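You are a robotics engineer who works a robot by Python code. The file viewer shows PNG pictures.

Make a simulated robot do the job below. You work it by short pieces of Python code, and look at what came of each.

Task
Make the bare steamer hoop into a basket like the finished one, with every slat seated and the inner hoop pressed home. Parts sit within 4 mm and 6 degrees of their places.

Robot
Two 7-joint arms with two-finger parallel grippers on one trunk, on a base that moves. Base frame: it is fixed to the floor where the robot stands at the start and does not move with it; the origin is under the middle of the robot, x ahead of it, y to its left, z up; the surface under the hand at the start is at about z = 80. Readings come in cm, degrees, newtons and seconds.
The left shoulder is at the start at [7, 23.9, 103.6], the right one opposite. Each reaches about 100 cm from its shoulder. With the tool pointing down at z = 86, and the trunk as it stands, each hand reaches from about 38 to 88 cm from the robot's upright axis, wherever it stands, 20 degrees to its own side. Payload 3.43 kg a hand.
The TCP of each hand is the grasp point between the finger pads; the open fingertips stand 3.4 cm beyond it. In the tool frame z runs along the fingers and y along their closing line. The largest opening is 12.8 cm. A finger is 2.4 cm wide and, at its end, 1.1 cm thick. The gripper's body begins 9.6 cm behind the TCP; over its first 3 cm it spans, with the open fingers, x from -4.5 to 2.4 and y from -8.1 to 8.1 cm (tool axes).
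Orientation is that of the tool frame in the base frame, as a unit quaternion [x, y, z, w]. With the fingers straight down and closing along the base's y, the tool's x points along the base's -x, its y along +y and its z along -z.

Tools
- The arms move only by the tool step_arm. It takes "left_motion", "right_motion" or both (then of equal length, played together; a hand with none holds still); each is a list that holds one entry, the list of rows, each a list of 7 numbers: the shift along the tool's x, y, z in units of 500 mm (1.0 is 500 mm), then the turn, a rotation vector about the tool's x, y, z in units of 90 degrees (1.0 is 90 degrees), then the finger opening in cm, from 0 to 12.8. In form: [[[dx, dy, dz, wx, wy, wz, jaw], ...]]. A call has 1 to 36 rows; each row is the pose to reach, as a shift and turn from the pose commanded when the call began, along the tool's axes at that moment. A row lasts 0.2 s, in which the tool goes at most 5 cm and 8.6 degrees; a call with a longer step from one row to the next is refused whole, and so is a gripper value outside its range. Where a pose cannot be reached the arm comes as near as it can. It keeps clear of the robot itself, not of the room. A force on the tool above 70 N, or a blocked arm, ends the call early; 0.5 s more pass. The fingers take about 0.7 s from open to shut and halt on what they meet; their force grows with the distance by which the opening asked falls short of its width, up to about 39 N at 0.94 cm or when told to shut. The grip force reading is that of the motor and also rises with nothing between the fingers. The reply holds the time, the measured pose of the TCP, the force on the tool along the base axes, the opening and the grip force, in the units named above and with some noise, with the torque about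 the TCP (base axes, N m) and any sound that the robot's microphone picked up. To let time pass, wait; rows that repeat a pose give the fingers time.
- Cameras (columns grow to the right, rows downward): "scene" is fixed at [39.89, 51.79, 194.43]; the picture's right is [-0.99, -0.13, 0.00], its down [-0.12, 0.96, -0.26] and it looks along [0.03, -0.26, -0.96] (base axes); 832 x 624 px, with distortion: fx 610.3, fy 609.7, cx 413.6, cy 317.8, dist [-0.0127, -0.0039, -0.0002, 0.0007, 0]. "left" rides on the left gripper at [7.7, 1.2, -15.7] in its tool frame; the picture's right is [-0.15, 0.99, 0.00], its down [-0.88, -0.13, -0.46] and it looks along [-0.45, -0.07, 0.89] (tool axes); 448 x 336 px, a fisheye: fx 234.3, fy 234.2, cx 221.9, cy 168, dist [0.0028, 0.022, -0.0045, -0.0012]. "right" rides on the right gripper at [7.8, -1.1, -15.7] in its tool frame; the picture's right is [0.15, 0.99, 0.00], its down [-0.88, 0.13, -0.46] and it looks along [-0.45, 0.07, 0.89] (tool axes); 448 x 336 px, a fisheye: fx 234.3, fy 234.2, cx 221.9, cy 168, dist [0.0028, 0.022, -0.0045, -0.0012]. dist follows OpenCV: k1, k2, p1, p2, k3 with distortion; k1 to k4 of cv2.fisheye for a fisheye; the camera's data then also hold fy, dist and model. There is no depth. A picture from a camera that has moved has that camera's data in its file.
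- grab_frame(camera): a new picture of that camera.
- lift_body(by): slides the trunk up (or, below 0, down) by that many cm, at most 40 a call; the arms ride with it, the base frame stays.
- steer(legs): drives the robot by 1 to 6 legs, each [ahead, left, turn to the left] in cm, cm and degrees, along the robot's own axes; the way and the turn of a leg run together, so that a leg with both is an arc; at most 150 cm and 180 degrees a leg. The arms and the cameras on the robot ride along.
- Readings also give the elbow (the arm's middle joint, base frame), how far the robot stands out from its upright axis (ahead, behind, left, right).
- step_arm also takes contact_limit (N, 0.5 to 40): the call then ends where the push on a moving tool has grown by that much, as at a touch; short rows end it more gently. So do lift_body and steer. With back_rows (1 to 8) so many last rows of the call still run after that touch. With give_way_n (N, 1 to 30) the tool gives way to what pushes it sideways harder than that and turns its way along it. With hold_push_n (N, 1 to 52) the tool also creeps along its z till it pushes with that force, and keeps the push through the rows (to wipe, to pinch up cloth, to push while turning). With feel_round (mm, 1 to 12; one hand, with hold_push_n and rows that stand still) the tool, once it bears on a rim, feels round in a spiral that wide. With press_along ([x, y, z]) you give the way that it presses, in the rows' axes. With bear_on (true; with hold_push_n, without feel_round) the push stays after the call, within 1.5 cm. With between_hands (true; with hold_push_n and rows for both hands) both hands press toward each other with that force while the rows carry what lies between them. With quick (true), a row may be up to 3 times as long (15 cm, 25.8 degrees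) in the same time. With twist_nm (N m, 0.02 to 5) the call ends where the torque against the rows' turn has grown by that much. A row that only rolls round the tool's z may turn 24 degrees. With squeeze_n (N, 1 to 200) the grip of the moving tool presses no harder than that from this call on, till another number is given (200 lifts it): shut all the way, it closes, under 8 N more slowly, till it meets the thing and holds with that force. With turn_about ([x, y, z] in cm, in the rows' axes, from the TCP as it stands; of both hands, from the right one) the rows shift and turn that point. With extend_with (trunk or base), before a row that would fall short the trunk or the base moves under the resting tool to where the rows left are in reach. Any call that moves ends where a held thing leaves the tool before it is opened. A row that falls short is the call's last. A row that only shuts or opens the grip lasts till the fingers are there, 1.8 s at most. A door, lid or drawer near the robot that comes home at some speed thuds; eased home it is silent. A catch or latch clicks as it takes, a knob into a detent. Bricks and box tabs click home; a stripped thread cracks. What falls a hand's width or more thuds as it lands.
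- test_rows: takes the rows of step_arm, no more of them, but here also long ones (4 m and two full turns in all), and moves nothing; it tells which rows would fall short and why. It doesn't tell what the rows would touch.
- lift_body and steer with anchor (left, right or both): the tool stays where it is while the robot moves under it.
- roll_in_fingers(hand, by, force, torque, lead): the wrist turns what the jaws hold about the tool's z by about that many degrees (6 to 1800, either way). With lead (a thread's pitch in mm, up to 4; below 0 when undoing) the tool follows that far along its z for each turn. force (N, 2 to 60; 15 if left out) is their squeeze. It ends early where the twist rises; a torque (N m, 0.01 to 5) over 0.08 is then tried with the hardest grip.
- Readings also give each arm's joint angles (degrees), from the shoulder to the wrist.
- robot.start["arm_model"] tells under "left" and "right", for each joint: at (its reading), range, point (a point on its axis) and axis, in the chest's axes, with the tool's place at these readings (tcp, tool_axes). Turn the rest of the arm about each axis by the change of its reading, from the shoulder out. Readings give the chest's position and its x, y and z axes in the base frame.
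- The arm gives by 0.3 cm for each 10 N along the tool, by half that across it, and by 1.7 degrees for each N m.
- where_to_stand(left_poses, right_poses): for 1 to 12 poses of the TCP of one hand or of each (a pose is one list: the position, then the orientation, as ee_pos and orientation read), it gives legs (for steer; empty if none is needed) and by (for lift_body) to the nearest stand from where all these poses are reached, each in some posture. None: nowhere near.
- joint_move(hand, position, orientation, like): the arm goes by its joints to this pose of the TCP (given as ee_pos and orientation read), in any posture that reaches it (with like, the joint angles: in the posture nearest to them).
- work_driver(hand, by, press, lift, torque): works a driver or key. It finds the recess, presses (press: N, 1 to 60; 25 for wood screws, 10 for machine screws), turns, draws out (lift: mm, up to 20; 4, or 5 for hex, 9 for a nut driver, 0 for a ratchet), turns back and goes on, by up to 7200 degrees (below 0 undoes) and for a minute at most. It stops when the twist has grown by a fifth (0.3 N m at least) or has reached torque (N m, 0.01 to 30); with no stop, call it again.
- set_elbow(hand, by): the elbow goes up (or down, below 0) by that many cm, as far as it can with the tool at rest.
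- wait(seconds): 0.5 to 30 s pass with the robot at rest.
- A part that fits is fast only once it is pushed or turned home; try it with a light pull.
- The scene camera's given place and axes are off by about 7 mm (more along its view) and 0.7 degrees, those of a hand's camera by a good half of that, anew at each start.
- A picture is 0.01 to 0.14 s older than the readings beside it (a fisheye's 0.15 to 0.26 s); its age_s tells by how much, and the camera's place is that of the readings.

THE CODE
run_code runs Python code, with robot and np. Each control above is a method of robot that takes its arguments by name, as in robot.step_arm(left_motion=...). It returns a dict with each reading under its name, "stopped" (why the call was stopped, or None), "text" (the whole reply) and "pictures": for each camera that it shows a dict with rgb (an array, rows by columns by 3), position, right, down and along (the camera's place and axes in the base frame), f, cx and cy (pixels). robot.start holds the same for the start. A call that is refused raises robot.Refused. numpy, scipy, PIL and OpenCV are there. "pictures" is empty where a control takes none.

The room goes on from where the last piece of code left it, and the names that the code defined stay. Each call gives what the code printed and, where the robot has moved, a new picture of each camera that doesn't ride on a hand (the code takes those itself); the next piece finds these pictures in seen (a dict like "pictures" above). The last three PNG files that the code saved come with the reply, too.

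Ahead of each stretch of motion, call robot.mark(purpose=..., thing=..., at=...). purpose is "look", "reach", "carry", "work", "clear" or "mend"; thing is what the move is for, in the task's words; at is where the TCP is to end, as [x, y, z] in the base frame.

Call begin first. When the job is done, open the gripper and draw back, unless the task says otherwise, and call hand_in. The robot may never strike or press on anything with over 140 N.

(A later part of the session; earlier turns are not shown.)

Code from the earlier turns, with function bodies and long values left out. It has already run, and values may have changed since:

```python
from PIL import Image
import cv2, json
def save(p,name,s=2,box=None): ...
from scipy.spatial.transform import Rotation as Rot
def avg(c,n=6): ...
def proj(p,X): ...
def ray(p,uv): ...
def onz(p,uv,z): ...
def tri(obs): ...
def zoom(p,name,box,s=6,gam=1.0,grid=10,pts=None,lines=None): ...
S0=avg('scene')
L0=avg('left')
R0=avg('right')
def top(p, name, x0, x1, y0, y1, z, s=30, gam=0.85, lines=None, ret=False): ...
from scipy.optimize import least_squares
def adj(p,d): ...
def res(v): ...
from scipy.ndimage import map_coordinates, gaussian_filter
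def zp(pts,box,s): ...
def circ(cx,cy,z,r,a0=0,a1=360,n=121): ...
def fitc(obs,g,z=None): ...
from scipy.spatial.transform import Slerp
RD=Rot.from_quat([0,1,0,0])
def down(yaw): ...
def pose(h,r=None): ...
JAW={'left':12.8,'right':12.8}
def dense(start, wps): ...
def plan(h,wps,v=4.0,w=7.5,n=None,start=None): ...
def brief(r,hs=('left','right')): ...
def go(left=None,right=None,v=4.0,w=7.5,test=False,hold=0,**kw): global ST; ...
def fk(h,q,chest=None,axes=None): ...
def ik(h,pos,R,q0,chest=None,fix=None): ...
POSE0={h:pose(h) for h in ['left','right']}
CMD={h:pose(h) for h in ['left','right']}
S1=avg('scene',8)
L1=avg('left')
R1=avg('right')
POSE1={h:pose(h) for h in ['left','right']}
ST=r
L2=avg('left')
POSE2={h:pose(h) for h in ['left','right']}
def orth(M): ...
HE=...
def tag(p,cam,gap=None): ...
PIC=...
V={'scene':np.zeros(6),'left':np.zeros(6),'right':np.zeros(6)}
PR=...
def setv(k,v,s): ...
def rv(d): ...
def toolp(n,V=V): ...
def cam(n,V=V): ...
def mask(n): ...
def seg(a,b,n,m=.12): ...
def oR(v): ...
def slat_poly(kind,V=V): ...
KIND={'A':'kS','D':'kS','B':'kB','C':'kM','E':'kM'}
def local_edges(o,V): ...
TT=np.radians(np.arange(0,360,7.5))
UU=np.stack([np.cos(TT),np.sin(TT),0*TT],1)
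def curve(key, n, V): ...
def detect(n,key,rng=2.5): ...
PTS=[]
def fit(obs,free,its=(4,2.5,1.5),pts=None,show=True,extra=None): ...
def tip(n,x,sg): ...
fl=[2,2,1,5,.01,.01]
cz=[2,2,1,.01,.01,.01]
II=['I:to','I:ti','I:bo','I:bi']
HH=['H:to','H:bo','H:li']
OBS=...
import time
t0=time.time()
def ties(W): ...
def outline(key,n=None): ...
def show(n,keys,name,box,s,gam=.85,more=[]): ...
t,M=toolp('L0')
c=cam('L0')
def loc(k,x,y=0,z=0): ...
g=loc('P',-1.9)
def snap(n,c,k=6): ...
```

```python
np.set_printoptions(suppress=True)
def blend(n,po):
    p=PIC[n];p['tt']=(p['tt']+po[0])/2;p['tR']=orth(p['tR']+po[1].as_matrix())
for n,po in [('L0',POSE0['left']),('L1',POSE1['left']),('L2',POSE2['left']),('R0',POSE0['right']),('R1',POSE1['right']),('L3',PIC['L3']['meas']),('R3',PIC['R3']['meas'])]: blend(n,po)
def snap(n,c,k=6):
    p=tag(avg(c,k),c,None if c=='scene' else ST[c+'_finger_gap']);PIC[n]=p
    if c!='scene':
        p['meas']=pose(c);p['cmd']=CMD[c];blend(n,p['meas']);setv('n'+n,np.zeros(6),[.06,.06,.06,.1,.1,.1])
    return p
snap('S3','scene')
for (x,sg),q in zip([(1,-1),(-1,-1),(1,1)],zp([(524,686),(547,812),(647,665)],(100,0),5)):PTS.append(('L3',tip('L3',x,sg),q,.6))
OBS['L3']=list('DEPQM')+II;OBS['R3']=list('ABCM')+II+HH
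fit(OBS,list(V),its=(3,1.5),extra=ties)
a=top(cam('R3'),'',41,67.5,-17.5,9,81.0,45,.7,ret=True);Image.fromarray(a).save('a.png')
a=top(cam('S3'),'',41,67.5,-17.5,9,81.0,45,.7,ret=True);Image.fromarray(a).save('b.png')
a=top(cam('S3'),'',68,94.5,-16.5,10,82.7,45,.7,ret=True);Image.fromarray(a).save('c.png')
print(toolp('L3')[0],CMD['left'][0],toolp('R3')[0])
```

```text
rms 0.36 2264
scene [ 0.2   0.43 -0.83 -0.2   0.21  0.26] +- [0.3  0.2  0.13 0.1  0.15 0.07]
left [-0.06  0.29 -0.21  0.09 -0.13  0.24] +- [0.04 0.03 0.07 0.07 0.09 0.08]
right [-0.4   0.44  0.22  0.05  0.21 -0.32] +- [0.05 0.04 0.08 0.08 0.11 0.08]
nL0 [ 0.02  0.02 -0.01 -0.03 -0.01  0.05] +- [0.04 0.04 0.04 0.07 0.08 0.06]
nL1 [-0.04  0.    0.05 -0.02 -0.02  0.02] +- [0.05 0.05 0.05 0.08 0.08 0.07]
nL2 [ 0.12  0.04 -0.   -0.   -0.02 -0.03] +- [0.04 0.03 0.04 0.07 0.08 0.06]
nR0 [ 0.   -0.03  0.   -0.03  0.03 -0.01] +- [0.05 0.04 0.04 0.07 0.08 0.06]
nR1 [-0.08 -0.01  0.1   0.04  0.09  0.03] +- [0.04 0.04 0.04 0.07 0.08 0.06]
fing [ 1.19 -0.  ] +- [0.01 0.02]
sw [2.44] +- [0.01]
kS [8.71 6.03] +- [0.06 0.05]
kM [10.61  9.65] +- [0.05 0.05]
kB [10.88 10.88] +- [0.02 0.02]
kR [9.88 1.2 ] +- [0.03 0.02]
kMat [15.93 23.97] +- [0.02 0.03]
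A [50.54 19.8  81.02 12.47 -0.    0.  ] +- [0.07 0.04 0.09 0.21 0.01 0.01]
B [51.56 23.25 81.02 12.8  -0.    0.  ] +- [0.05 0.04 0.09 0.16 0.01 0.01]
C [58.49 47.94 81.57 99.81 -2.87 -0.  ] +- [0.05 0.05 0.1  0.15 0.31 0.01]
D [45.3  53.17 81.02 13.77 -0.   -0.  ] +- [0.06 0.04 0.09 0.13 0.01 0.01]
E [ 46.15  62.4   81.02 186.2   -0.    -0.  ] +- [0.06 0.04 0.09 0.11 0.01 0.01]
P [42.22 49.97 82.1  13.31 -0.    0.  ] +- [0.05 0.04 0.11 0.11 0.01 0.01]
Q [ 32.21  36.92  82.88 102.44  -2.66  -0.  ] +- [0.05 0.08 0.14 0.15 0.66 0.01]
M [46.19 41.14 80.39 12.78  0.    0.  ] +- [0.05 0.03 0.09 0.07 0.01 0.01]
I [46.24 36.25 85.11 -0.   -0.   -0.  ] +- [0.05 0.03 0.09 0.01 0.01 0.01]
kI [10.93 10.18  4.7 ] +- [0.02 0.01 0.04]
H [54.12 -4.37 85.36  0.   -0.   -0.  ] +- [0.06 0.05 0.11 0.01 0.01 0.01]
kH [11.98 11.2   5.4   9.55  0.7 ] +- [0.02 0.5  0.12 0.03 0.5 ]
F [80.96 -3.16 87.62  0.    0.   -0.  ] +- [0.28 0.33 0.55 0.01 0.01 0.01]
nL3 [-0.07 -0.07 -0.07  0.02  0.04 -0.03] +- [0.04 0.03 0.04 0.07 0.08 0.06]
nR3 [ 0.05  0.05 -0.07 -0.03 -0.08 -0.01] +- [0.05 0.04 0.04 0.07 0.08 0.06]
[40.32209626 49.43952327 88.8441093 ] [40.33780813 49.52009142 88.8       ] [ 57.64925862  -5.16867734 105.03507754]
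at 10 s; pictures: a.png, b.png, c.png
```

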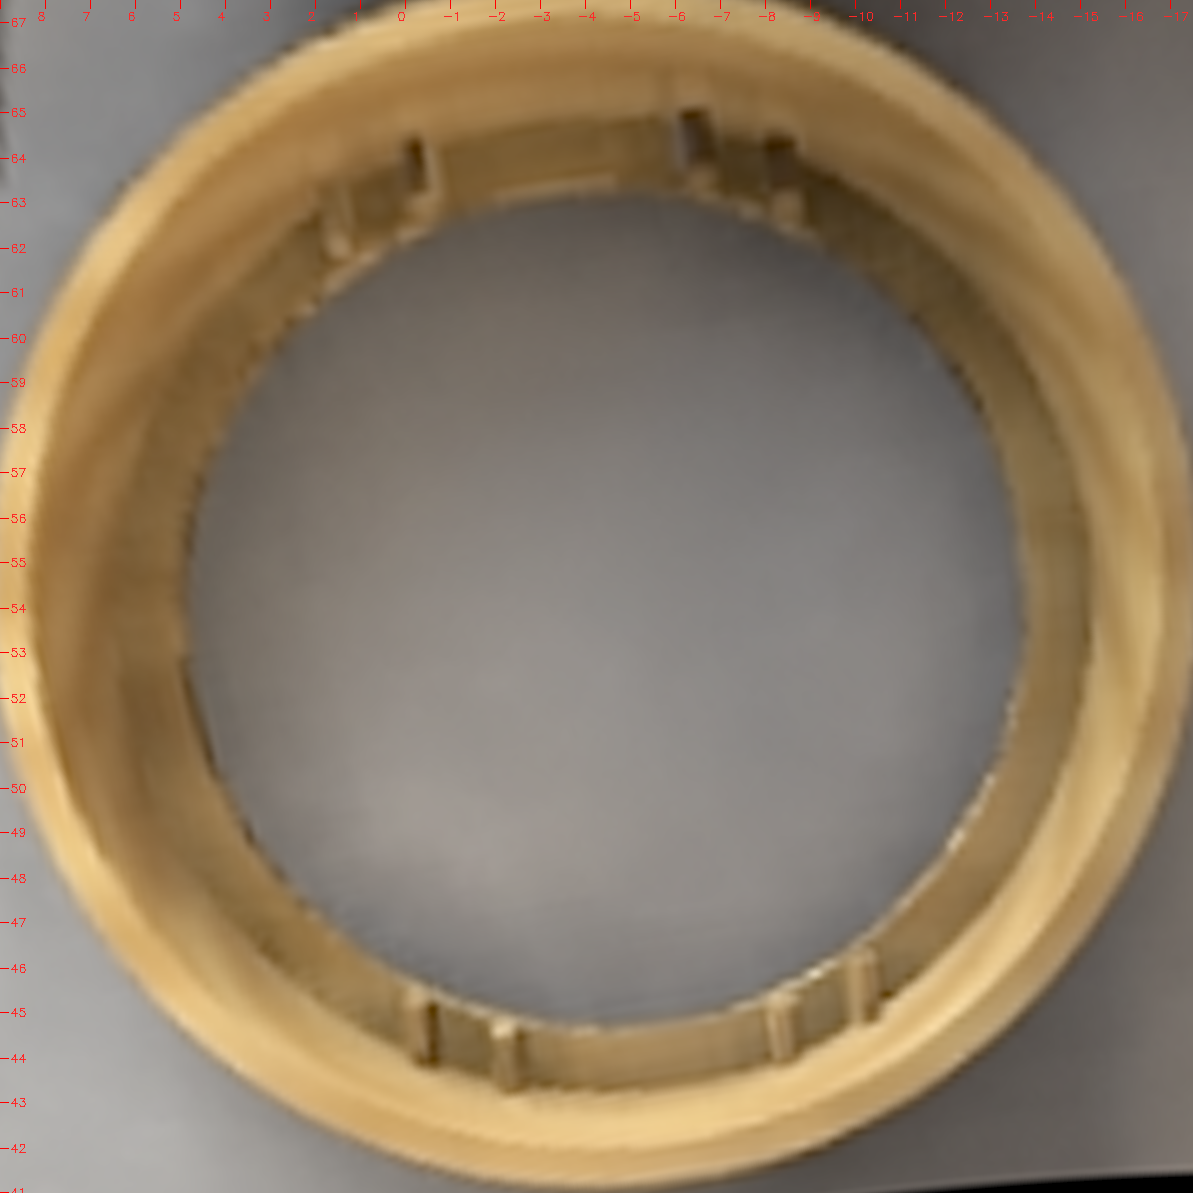

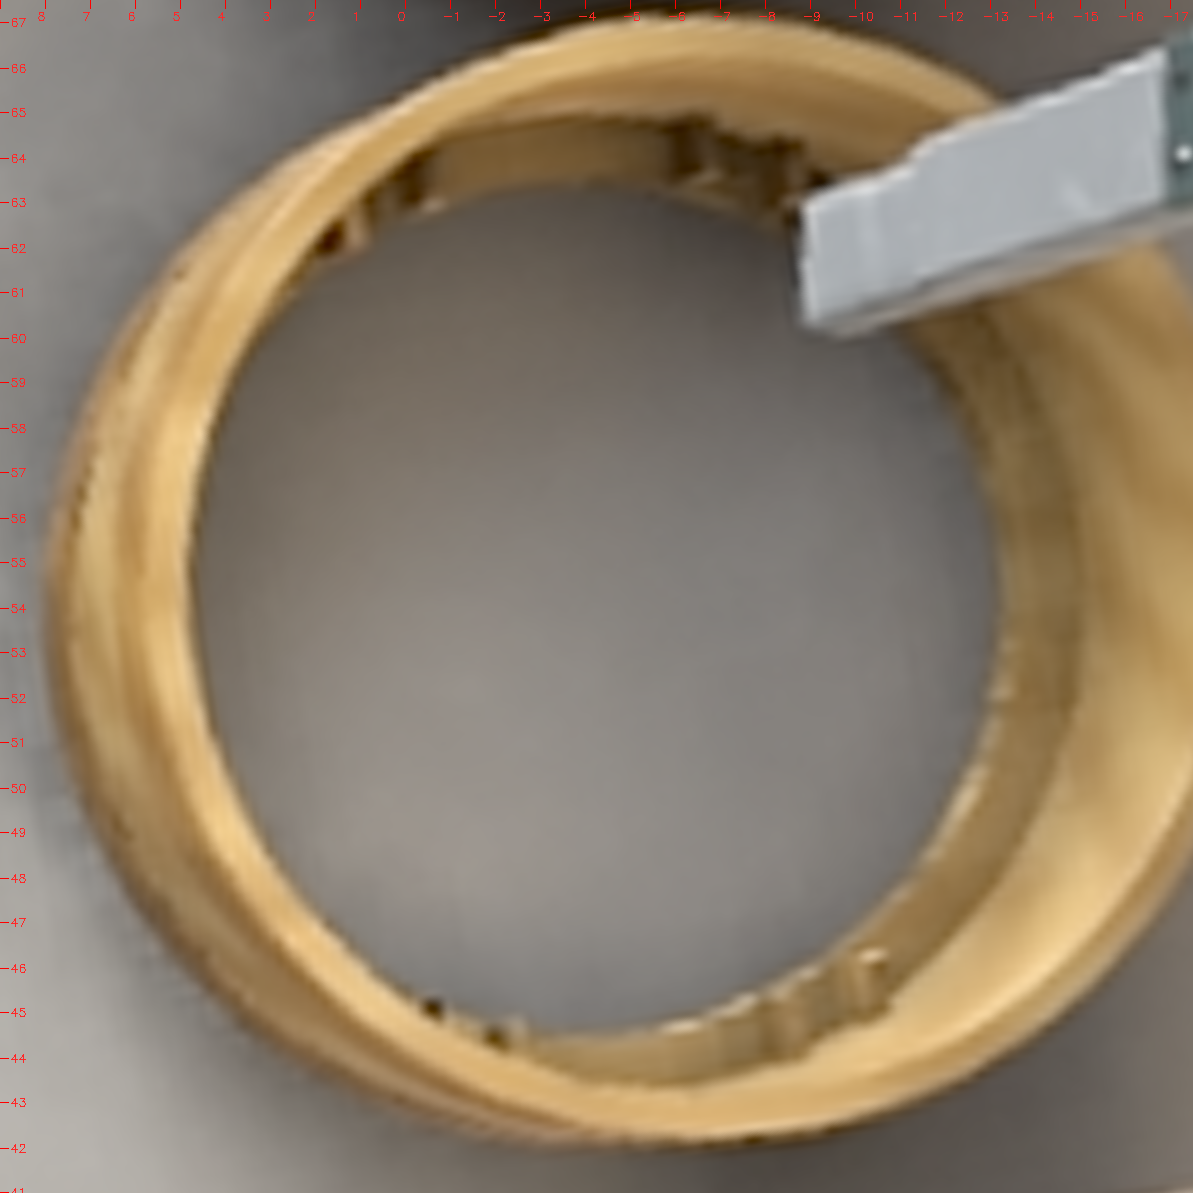

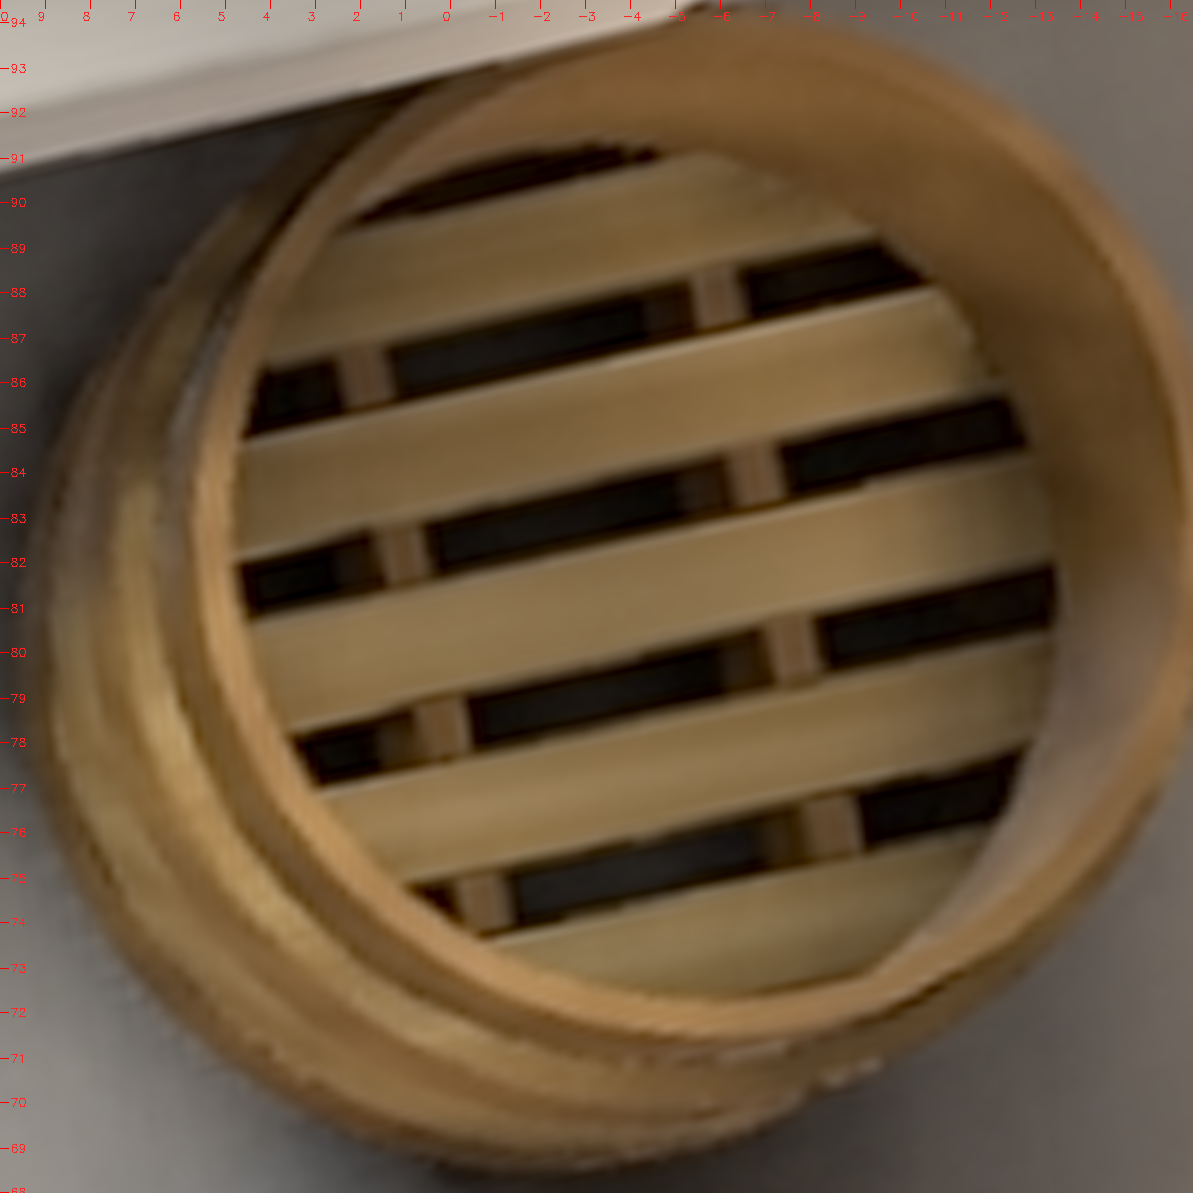

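```python
CMD['right']=(toolp('R3')[0],down(0))
V['H'][3]=0;HY=5.75
def rows_to(h,poses):
    st=CMD[h];return [[float(a) for a in list(st[1].inv().apply(np.array(p,float)-st[0])/50)+list(np.degrees((st[1].inv()*R).as_rotvec())/90)+[j]] for p,R,j in poses]
def play(left=None,right=None,**kw):
    global ST
    W={h:x for h,x in (('left',left),('right',right)) if x}
    r=robot.step_arm(**{h+'_motion':[rows_to(h,x)] for h,x in W.items()},**kw);ST=r
    for h,x in W.items():
        CMD[h]=(np.array(x[-1][0],float),x[-1][1]) if not r['stopped'] else pose(h,r)
        JAW[h]=x[-1][2]
    brief(r,list(W));return r
def creep(h,p,R,j,fast=.5,slow=.12,dslow=.6):
    p0,R0=CMD[h];p=np.array(p,float);L=abs(p0[2]-p[2]);ds=min(dslow,L)
    s=np.r_[np.linspace(0,L-ds,int(np.ceil((L-ds)/fast))+1)[1:],np.linspace(L-ds,L,int(np.ceil(ds/slow))+1)[1:]]/L
    sl=Slerp([0,1],Rot.concatenate([R0,R]));o=[]
    for i,x in enumerate(s):
        a=min(1,(i+1)/min(3,len(s)));o.append((np.r_[p0[:2]+(p-p0)[:2]*a,p0[2]+(p[2]-p0[2])*x],sl(a),j))
    return o
def brief(r,hs=('left','right')):
    print('t',r['time_s'],'stopped:',r['stopped'])
    for h in hs:
        t,R=pose(h,r); e=(R*RD.inv()).as_euler('ZYX',degrees=True)
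        print(' ',h,t,'cmd',CMD[h][0].round(2),'ypr',e.round(2),'F',r[h+'_wrist_force'],'M',r[h+'_moment'],'gap',r[h+'_finger_gap'],'grip',r[h+'_grasp_force'],'q',np.round(r[h+'_joint angles']))
    for k in r:
        if k not in robot.start and 'allow a turn' not in k: print('  ',k,r[k])
g=loc('P',-1.9)+[0,.04,0];g[2]=84.72
r=play(left=creep('left',g,down(13.3),2.2),contact_limit=3)
if not r['stopped']:
    r=play(left=[(g,down(13.3),0)],squeeze_n=28)
snap('L4','left');show('L4','DPQI','a.png',(100,0,340,240),5)
```

```text
t 13.2 stopped: stopped in row 12 (left hand): the force on the tool changed by as much as was asked; the commanded pose now lies on the row's line, as far along as the tool got
  left [40.29 49.46 85.03] cmd [40.29 49.46 85.03] ypr [13.67  0.11  0.01] F [-0.5, 0.9, 2.5] M [0.04, -0.03, -0.03] gap 2.18 grip 0.0 q [ 98.  78. -91. 111.  94. -96.  47.]
   stopped in row 12 (left hand) the force on the tool changed by as much as was asked; the commanded pose now lies on the row's line, as far along as the tool got
at 13 s; pictures: scene, a.png
```

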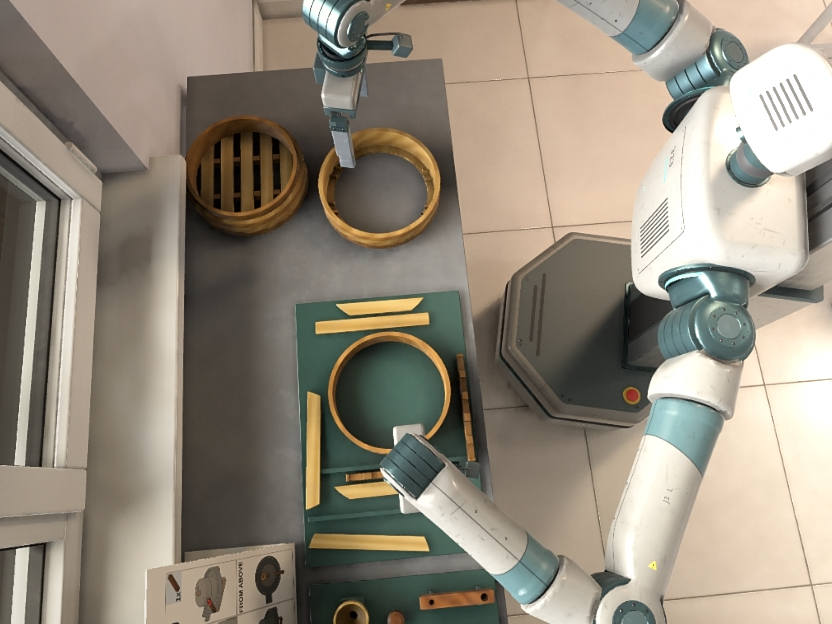

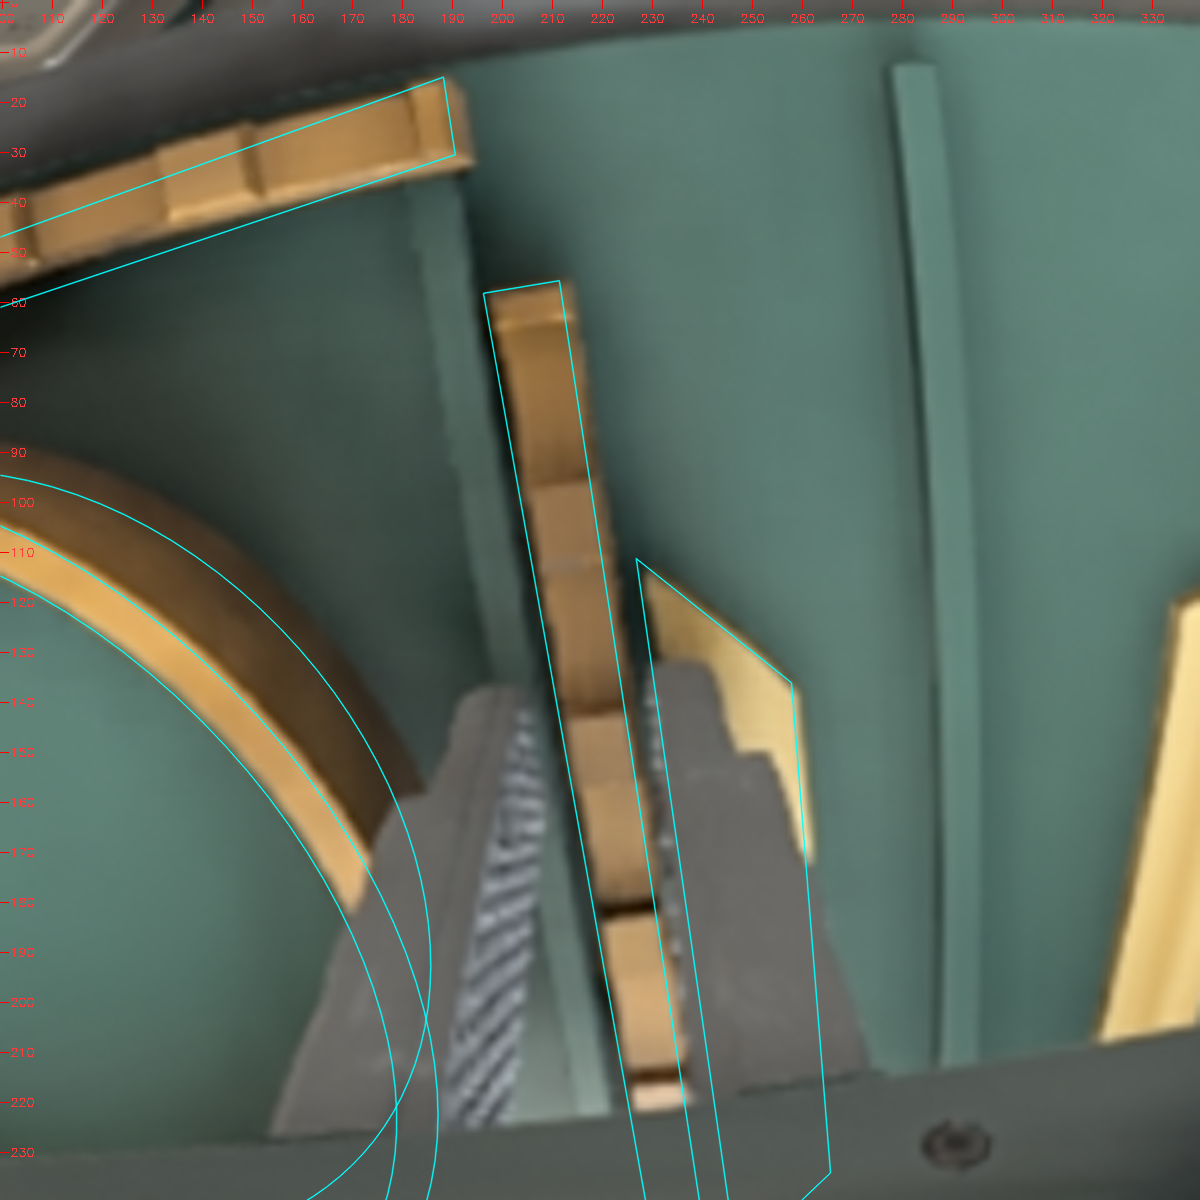

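```python
OBS['L4']=list('DEPQM')+II
fit(OBS,list(V),its=(2.5,1.5),extra=ties,show=False)
for k in ['left','right','nL2','nL3','nL4','D','C','P','Q','M','I','kI','H','kH','kR']:print(k,V[k].round(2))
for a in [[(256.3,13.6),(268.6,18.6),(278,12.4),(477.2,501.5)],[(262.6,13.6),(276.2,18.6),(286.6,12.4),(477.4,505.5)]]:
    print(tri([(cam(n),np.array(u)) for n,u in zip(['L2','L3','L4','S1'],a)]))
print(tri([(cam(n),np.array(u)) for n,u in zip(['L2','L3','L4'],[(132,33.2),(108,43),(70,0)][:2])]))
print(toolp('L4')[0],PIC['L4']['tt'])
zoom(PIC['L4'],'a.png',(170,110,270,200),12,.7);zoom(PIC['L4'],'b.png',(0,0,220,130),7,.7);zoom(PIC['R1'],'c.png',(360,0,448,140),9,.7)
```

```text
left [-0.05  0.27 -0.21  0.05 -0.14  0.25]
right [-0.4   0.44  0.22  0.05  0.2  -0.32]
nL2 [ 0.12  0.06 -0.   -0.01 -0.03 -0.03]
nL3 [-0.07 -0.05 -0.08  0.01  0.04 -0.03]
nL4 [-0.01 -0.08 -0.01  0.03  0.03 -0.01]
D [45.31 53.2  81.01 13.75 -0.   -0.  ]
C [58.51 47.97 81.57 99.8  -2.89 -0.  ]
P [42.22 49.99 82.1  13.31 -0.    0.  ]
Q [ 32.21  36.95  82.84 102.44  -2.49  -0.  ]
M [46.2  41.16 80.39 12.77  0.    0.  ]
I [46.25 36.28 85.11  0.   -0.   -0.  ]
kI [10.93 10.19  4.68]
H [54.12 -4.36 85.36 -0.   -0.   -0.  ]
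kH [11.98 11.2   5.4   9.55  0.7 ]
kR [9.88 1.2 ]
(array([28.14602991, 53.18291982, 81.14517023]), [array([0.1, 0.2]), array([ 0.1, -0.1]), array([0. , 0.2]), array([ 0.1, -0.1])])
(array([28.0653009 , 53.87710408, 81.36549611]), [array([-0.4,  0. ]), array([ 0. , -0.1]), array([0.4, 0.3]), array([0.1, 0.1])])
(array([31.35116136, 38.04462726, 82.75991123]), [array([-0.2, -0.5]), array([0.3, 0.6])])
[40.26721409 49.42202696 85.03696714] [40.28070848 49.50662846 85.04540736]
at 13 s; pictures: a.png, b.png, c.png
```

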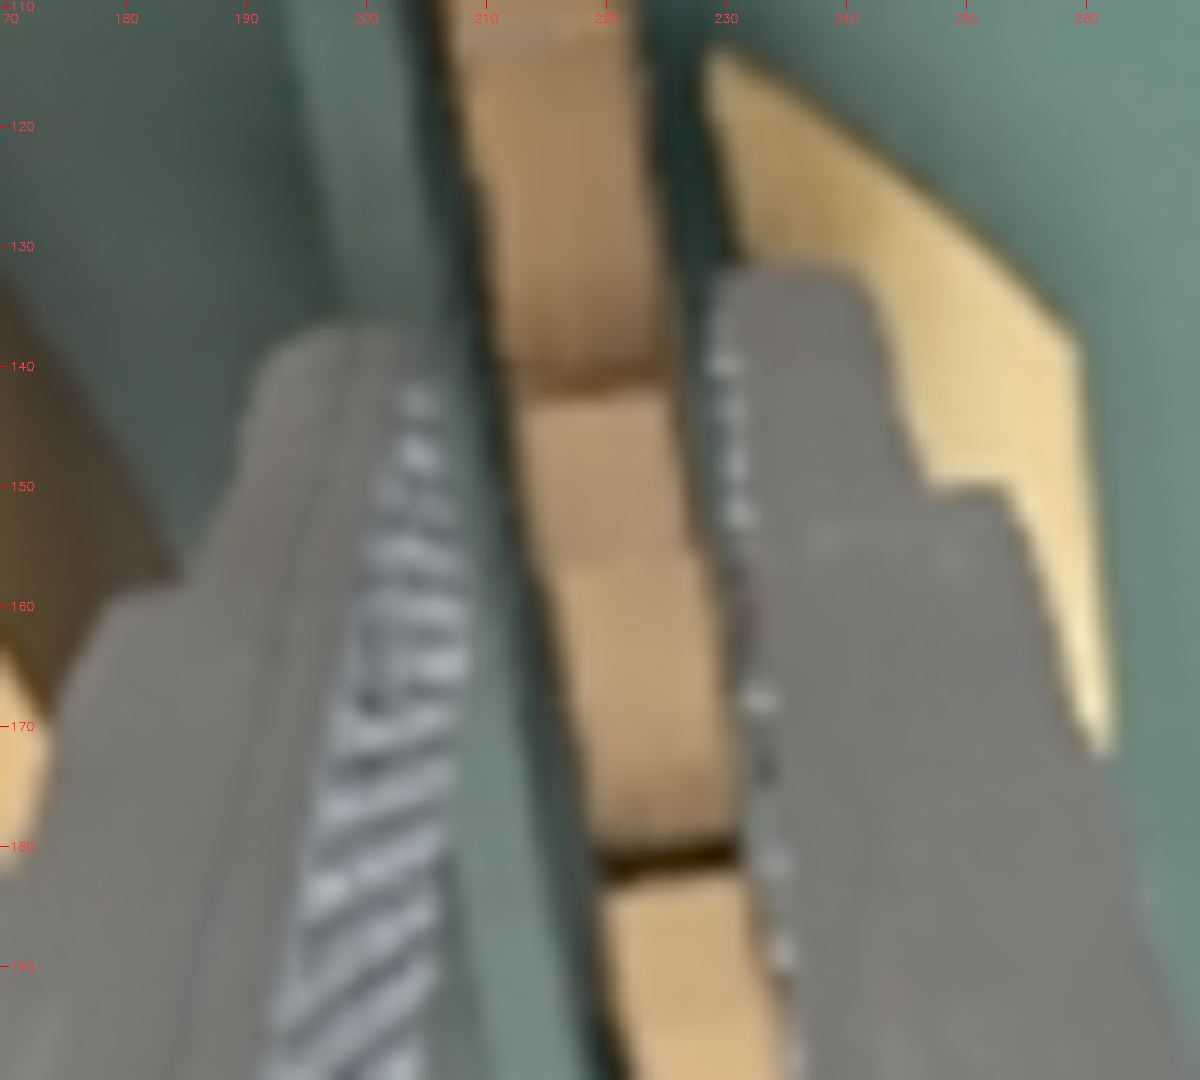

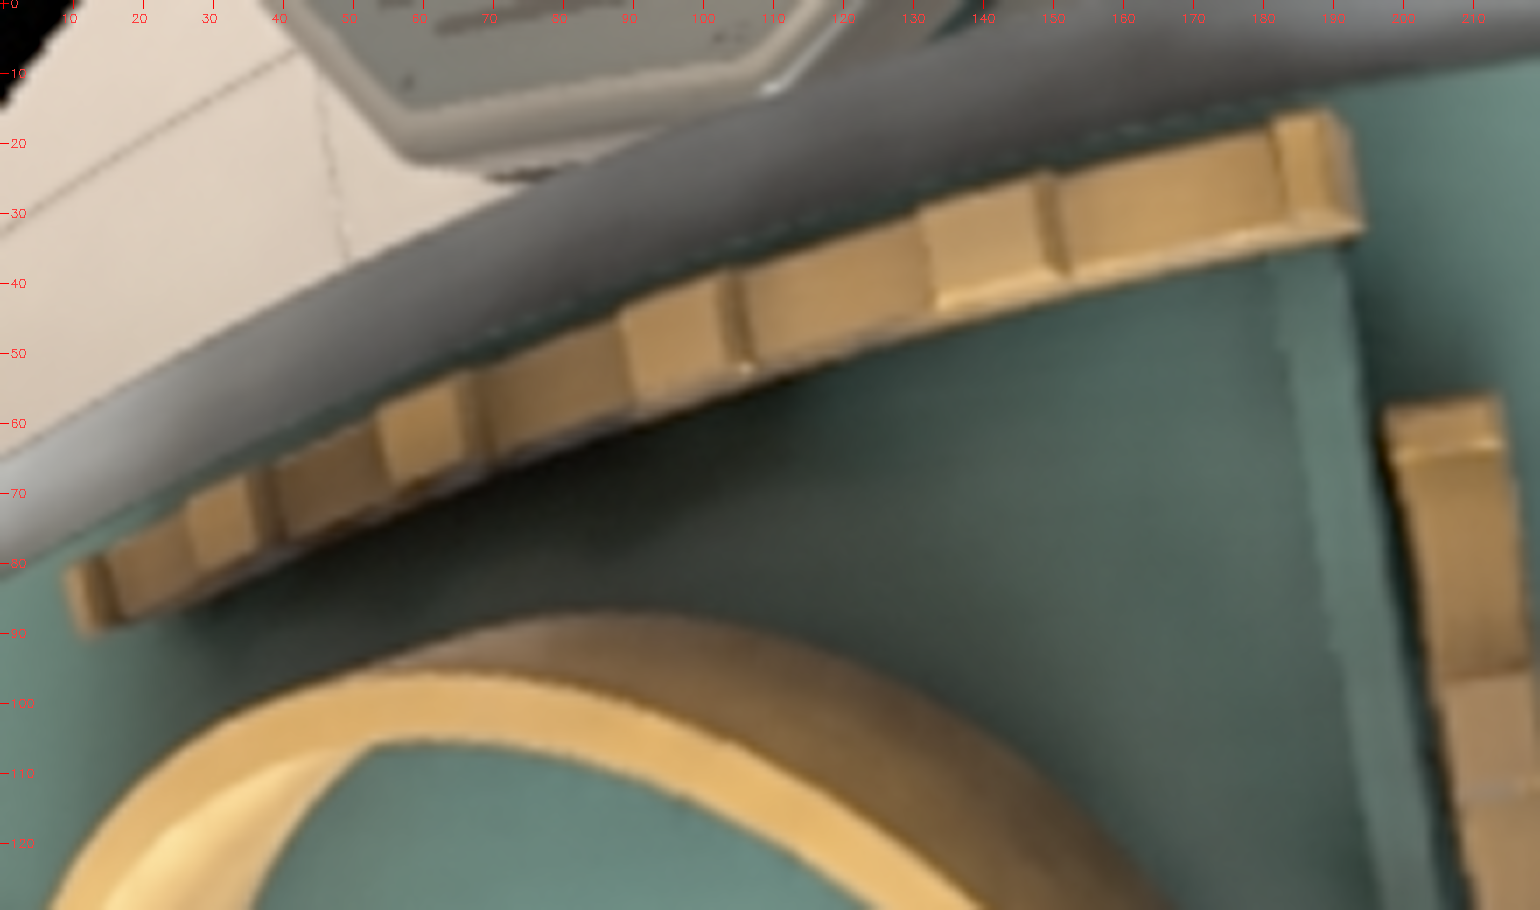

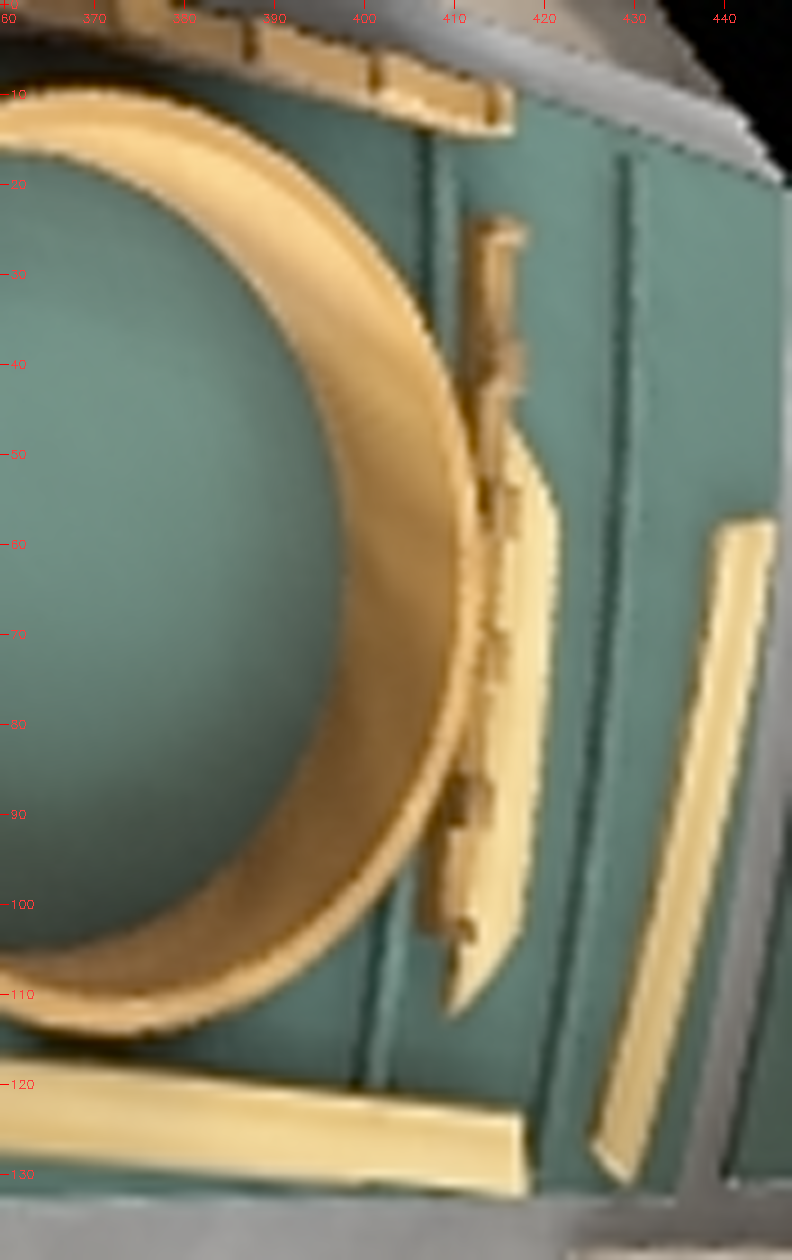

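```python
p0,R0_=CMD['left'];CMD['left']=(np.array([40.27,49.45,85.0]),down(13.45))
g=np.array([40.23,49.61,85.1])
r=play(left=[(g,down(13.35),2.2),(g,down(13.35),0),(g,down(13.35),0),(g,down(13.35),0)],squeeze_n=28)
def hp(u,v,z,H='H',yaw=None):
    a=np.radians(HY if yaw is None else yaw);c=V[H];return np.array([c[0]+u*np.cos(a)-v*np.sin(a),c[1]+u*np.sin(a)+v*np.cos(a),z])
if 0.8<r['left_finger_gap']<1.3:
    e=hp(-1.95,-3,92)
    robot.mark(purpose='carry',thing='first cross rib',at=list(hp(-1.95,-4,85.3)))
    wl=[(g+[0,0,5],down(13.35),0),(g+[0.5,-2,9.5],down(13.35),0),([47,25,96],down(9),0),(e+[-.5,5,2],down(HY),0),(e,down(HY),0)]
    wr=[([56,-30,106],down(0),12.8),([56,-33,106],down(0),12.8)]
    go(left=wl,right=wr,test=True)
    a=plan('left',wl);b=plan('right',wr,n=len(a))
    print([round((CMD['left'][0]+CMD['left'][1].apply(np.array(x[:3])*50))[1]-(CMD['right'][0]+CMD['right'][1].apply(np.array(y[:3])*50))[1],1) for x,y in zip(a,b)])
```

```text
t 14.4 stopped: None
  left [40.2  49.56 85.05] cmd [40.23 49.61 85.1 ] ypr [13.33  0.24 -0.09] F [-0.1, -0.8, 0.2] M [0.04, -0.04, 0.01] gap 1.14 grip 25.0 q [ 98.  78. -91. 111.  94. -96.  46.]
   left_mean force [-0.13, -0.25, 0.16]
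   right_mean force [-0.05, -0.09, 0.16]
18 every row is in reach
[np.float64(55.6), np.float64(57.1), np.float64(57.0), np.float64(54.9), np.float64(52.7), np.float64(50.5), np.float64(48.3), np.float64(46.1), np.float64(43.9), np.float64(41.6), np.float64(39.4), np.float64(37.1), np.float64(34.9), np.float64(32.6), np.float64(30.3), np.float64(28.1), np.float64(26.3), np.float64(25.5)]
at 15 s; pictures: scene
```

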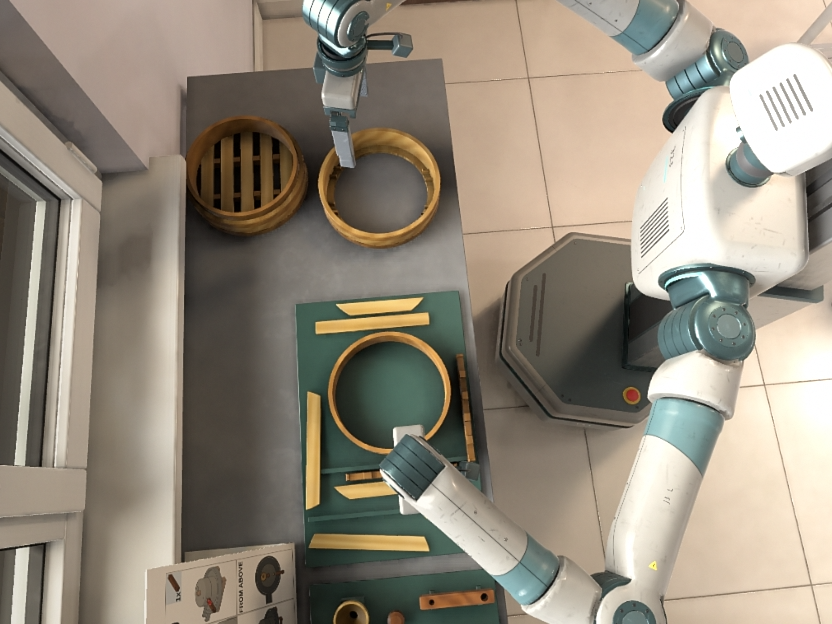

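```python
snap('L5','left')
go(left=wl,right=wr)
snap('L6','left');snap('R6','right')
show('L6','H','a.png',(60,0,400,240),5);show('R6','H','b.png',(224,0,448,200),6)
```

```text
t 23.4 stopped: None
  left [52.37 -7.27 91.97] cmd [52.48 -7.54 92.  ] ypr [ 5.73 -0.01  0.11] F [-0.6, 0.6, -0.2] M [0.0, 0.0, -0.03] gap 1.14 grip 25.5 q [102.   5. -88.  80. 101. -94.  81.]
  right [ 55.86 -32.95 106.13] cmd [ 56. -33. 106.] ypr [-0.11 -0.11  0.  ] F [0.0, 0.4, -0.3] M [0.01, 0.0, 0.03] gap 12.78 grip 0.0 q [ 119.   42.  -98.   79.  -71.  106. -142.]
at 23 s; pictures: scene, a.png, b.png
```

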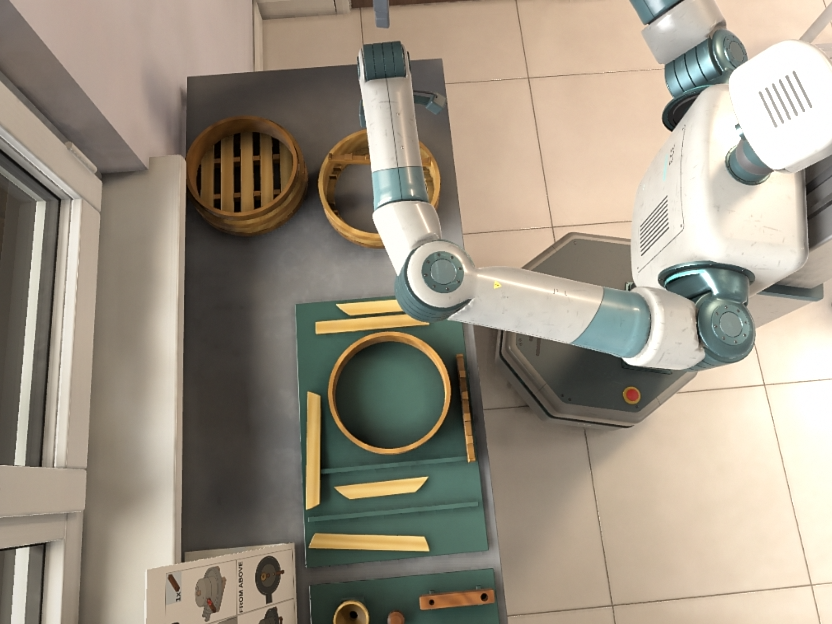

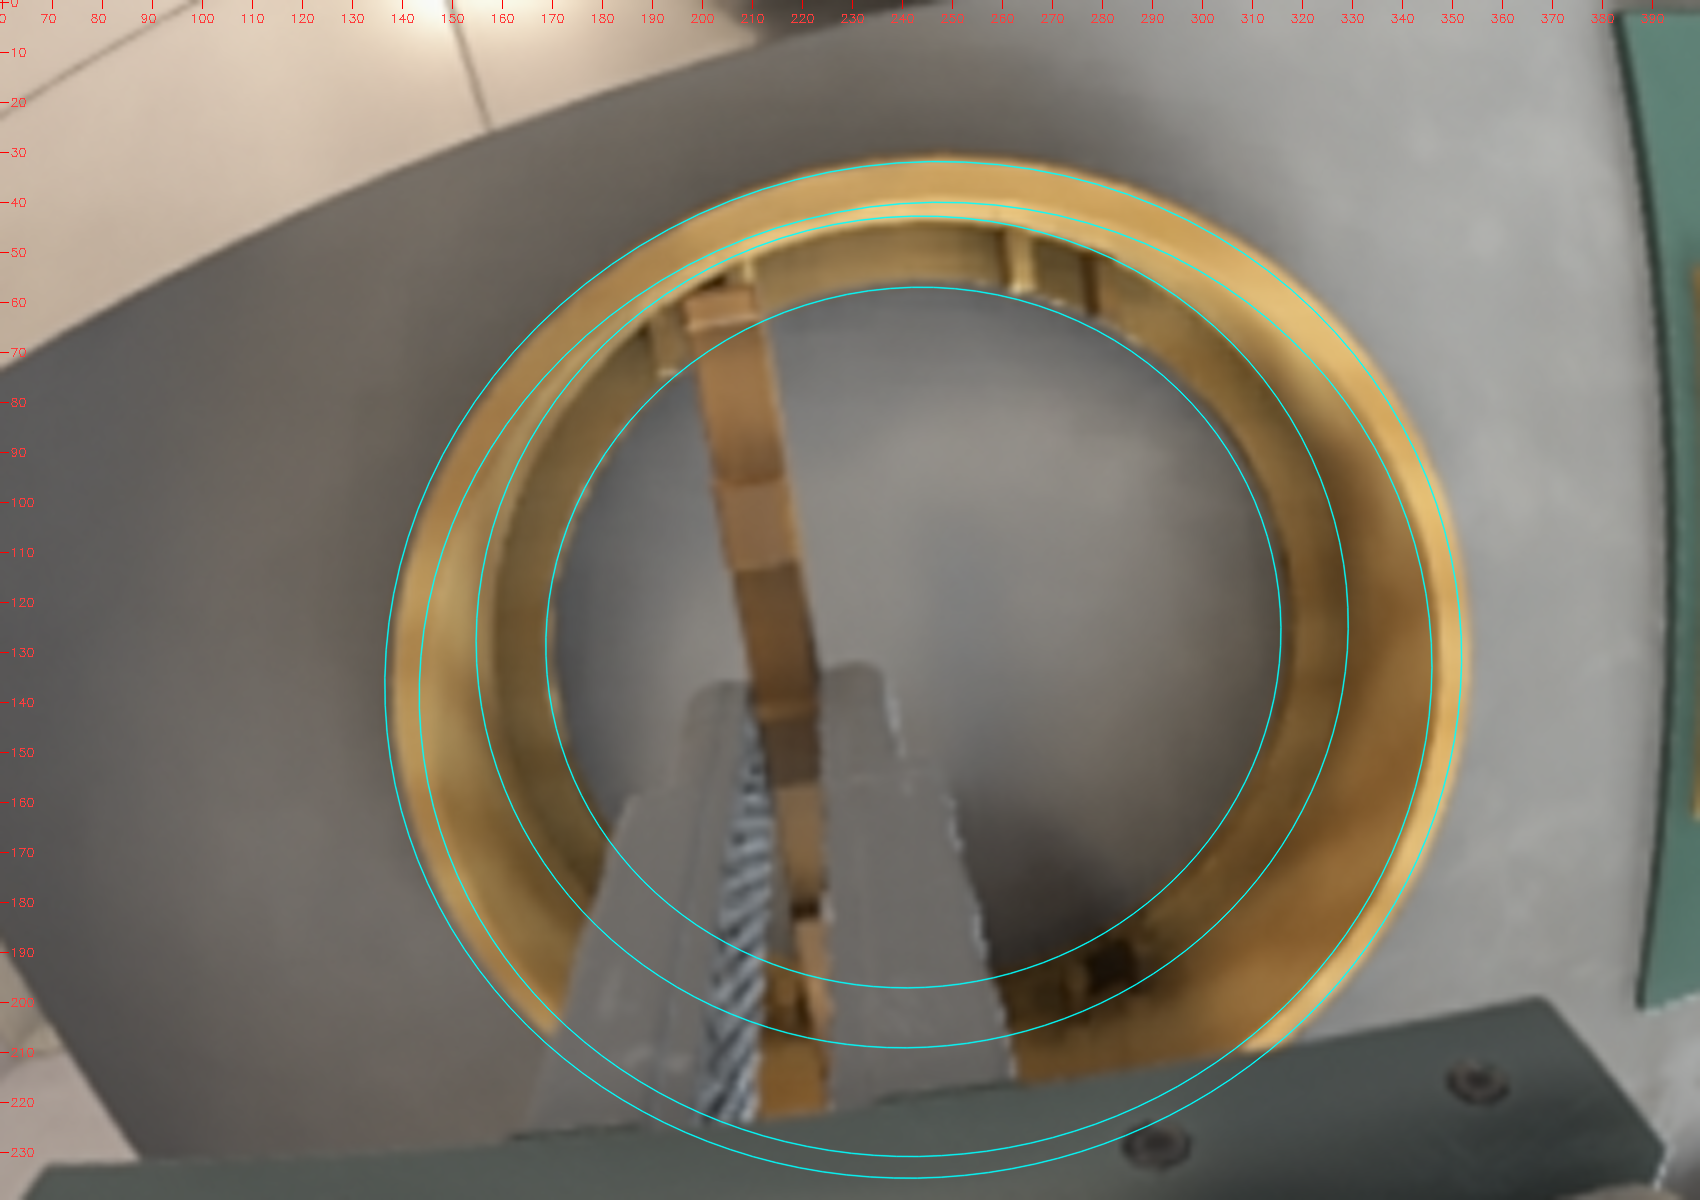

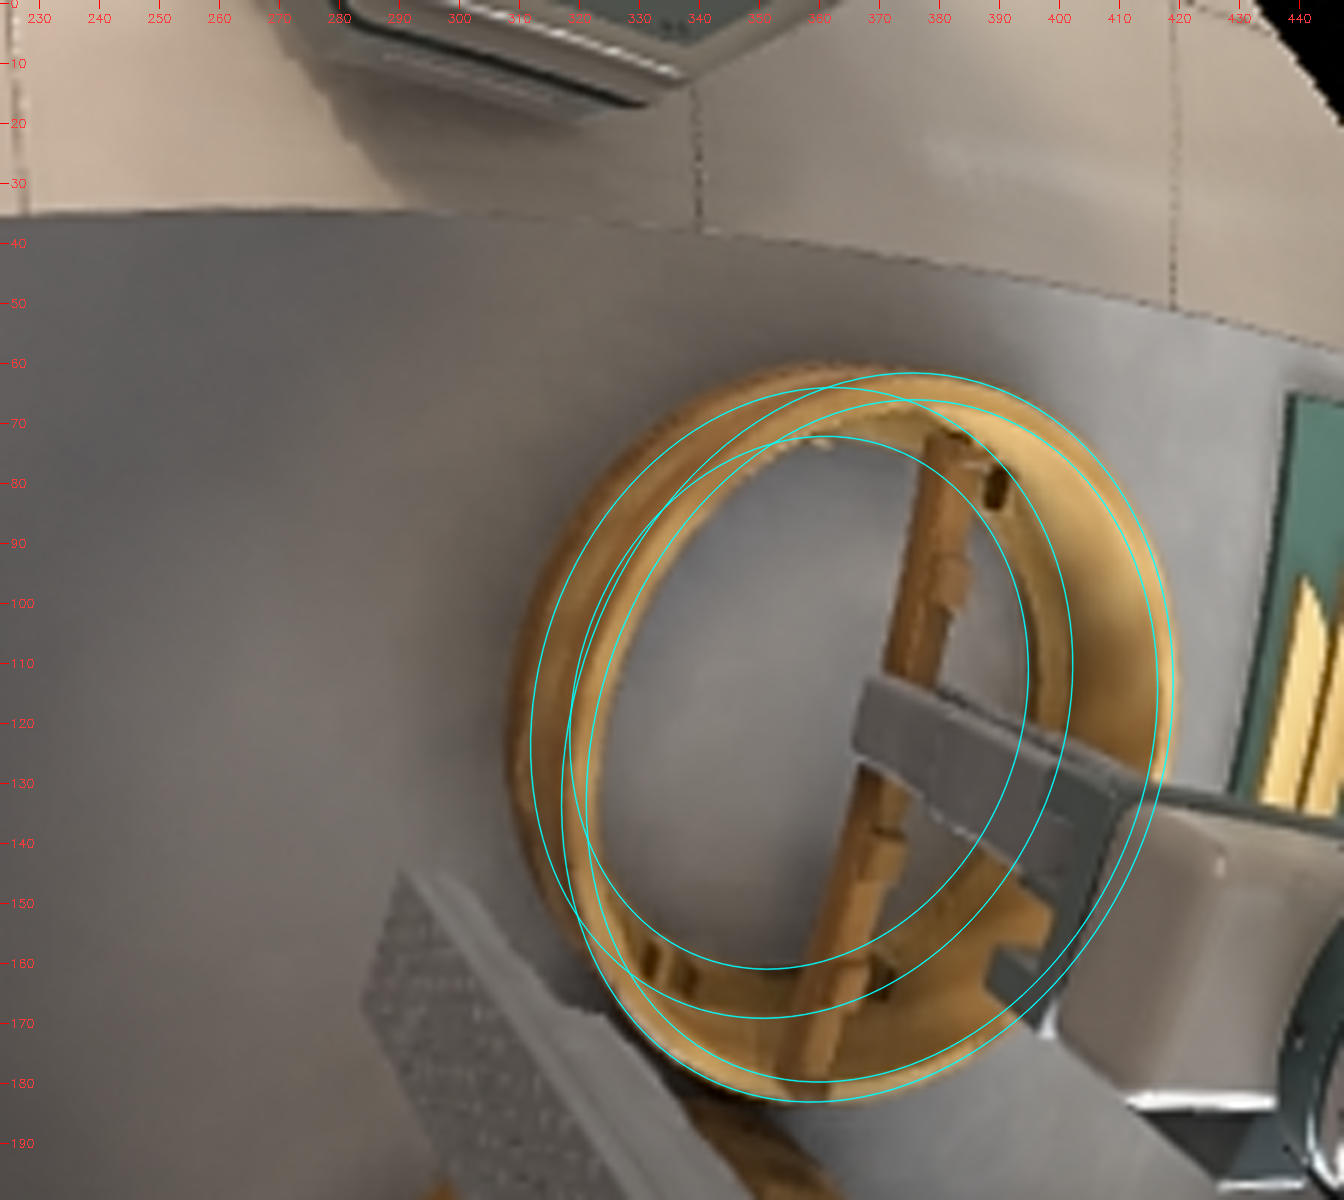

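```python
setv('P@',[1.98,0,-2.95,0,0,0],[.3,.05,.1,.5,.01,.01])
PIC['L6']['hoops']=['H'];PIC['L6']['occ_']=1
PIC['R6']['hoops']=['H'];PIC['R6']['occ']=[[(360,108),(448,128),(448,220),(380,220),(345,190)],[(372,68),(390,68),(370,190),(345,190)]]
PR['nL6']=(np.zeros(6),np.array([.1,.1,.08,.1,.1,.1]))
OBS['L6']=HH+['P@','H:lo'];OBS['R6']=HH;OBS['R3']=OBS['R3']
OBS['L6']=HH+['P@']
fit(OBS,[k for k in V if k!='nL5'],its=(3,1.5),extra=ties,show=False)
for k in ['left','right','nL6','nR6','P@','H','kH','M','D']:print(k,V[k].round(2))
V['kH'][1]=11.0
def held(name,n):
    t,M=toolp(n);M=M@RD.as_matrix();v=V[name];return t+M@v[:3],M@oR(v)
def inh(X,H='H'):
    a=np.radians(HY);d=np.array(X)-V[H][:3];return np.array([d[0]*np.cos(a)+d[1]*np.sin(a),-d[0]*np.sin(a)+d[1]*np.cos(a),X[2]])
def yawof(M): return np.degrees(np.arctan2(M[1,0],M[0,0]))
c,M=held('P@','L6');print(inh(c),yawof(M),toolp('L6')[0])
def seats(z):
    return [[hp(s*8.5,v,z),hp(s*10.6,v,z)] for s in(1,-1) for v in(-4.7,-3.3,3.3,4.7)]
show('L6',['H','P@'],'a.png',(130,20,360,220),7,.7,more=seats(81))
a=top(cam('L6'),'',41,67.5,-17.5,9,81.0,45,.7,ret=True,lines=seats(81));Image.fromarray(a).save('b.png')
```

```text
left [-0.05  0.27 -0.22  0.05 -0.15  0.26]
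right [-0.41  0.45  0.22  0.06  0.24 -0.31]
nL6 [ 0.08 -0.13  0.02 -0.02 -0.02 -0.01]
nR6 [-0.01 -0.04 -0.01 -0.06  0.01  0.02]
P@ [ 2.05 -0.01 -2.95 -0.01 -0.   -0.  ]
H [54.09 -4.3  85.44 -0.    0.   -0.  ]
kH [11.95 11.2   5.46  9.55  0.7 ]
M [46.19 41.17 80.43 12.76  0.    0.  ]
D [45.3  53.19 81.05 13.74 -0.   -0.  ]
[-0.0383163  -2.94986835 89.11209504] 5.765210990536675 [52.30028993 -7.44166706 92.05731507]
at 23 s; pictures: a.png, b.png
```

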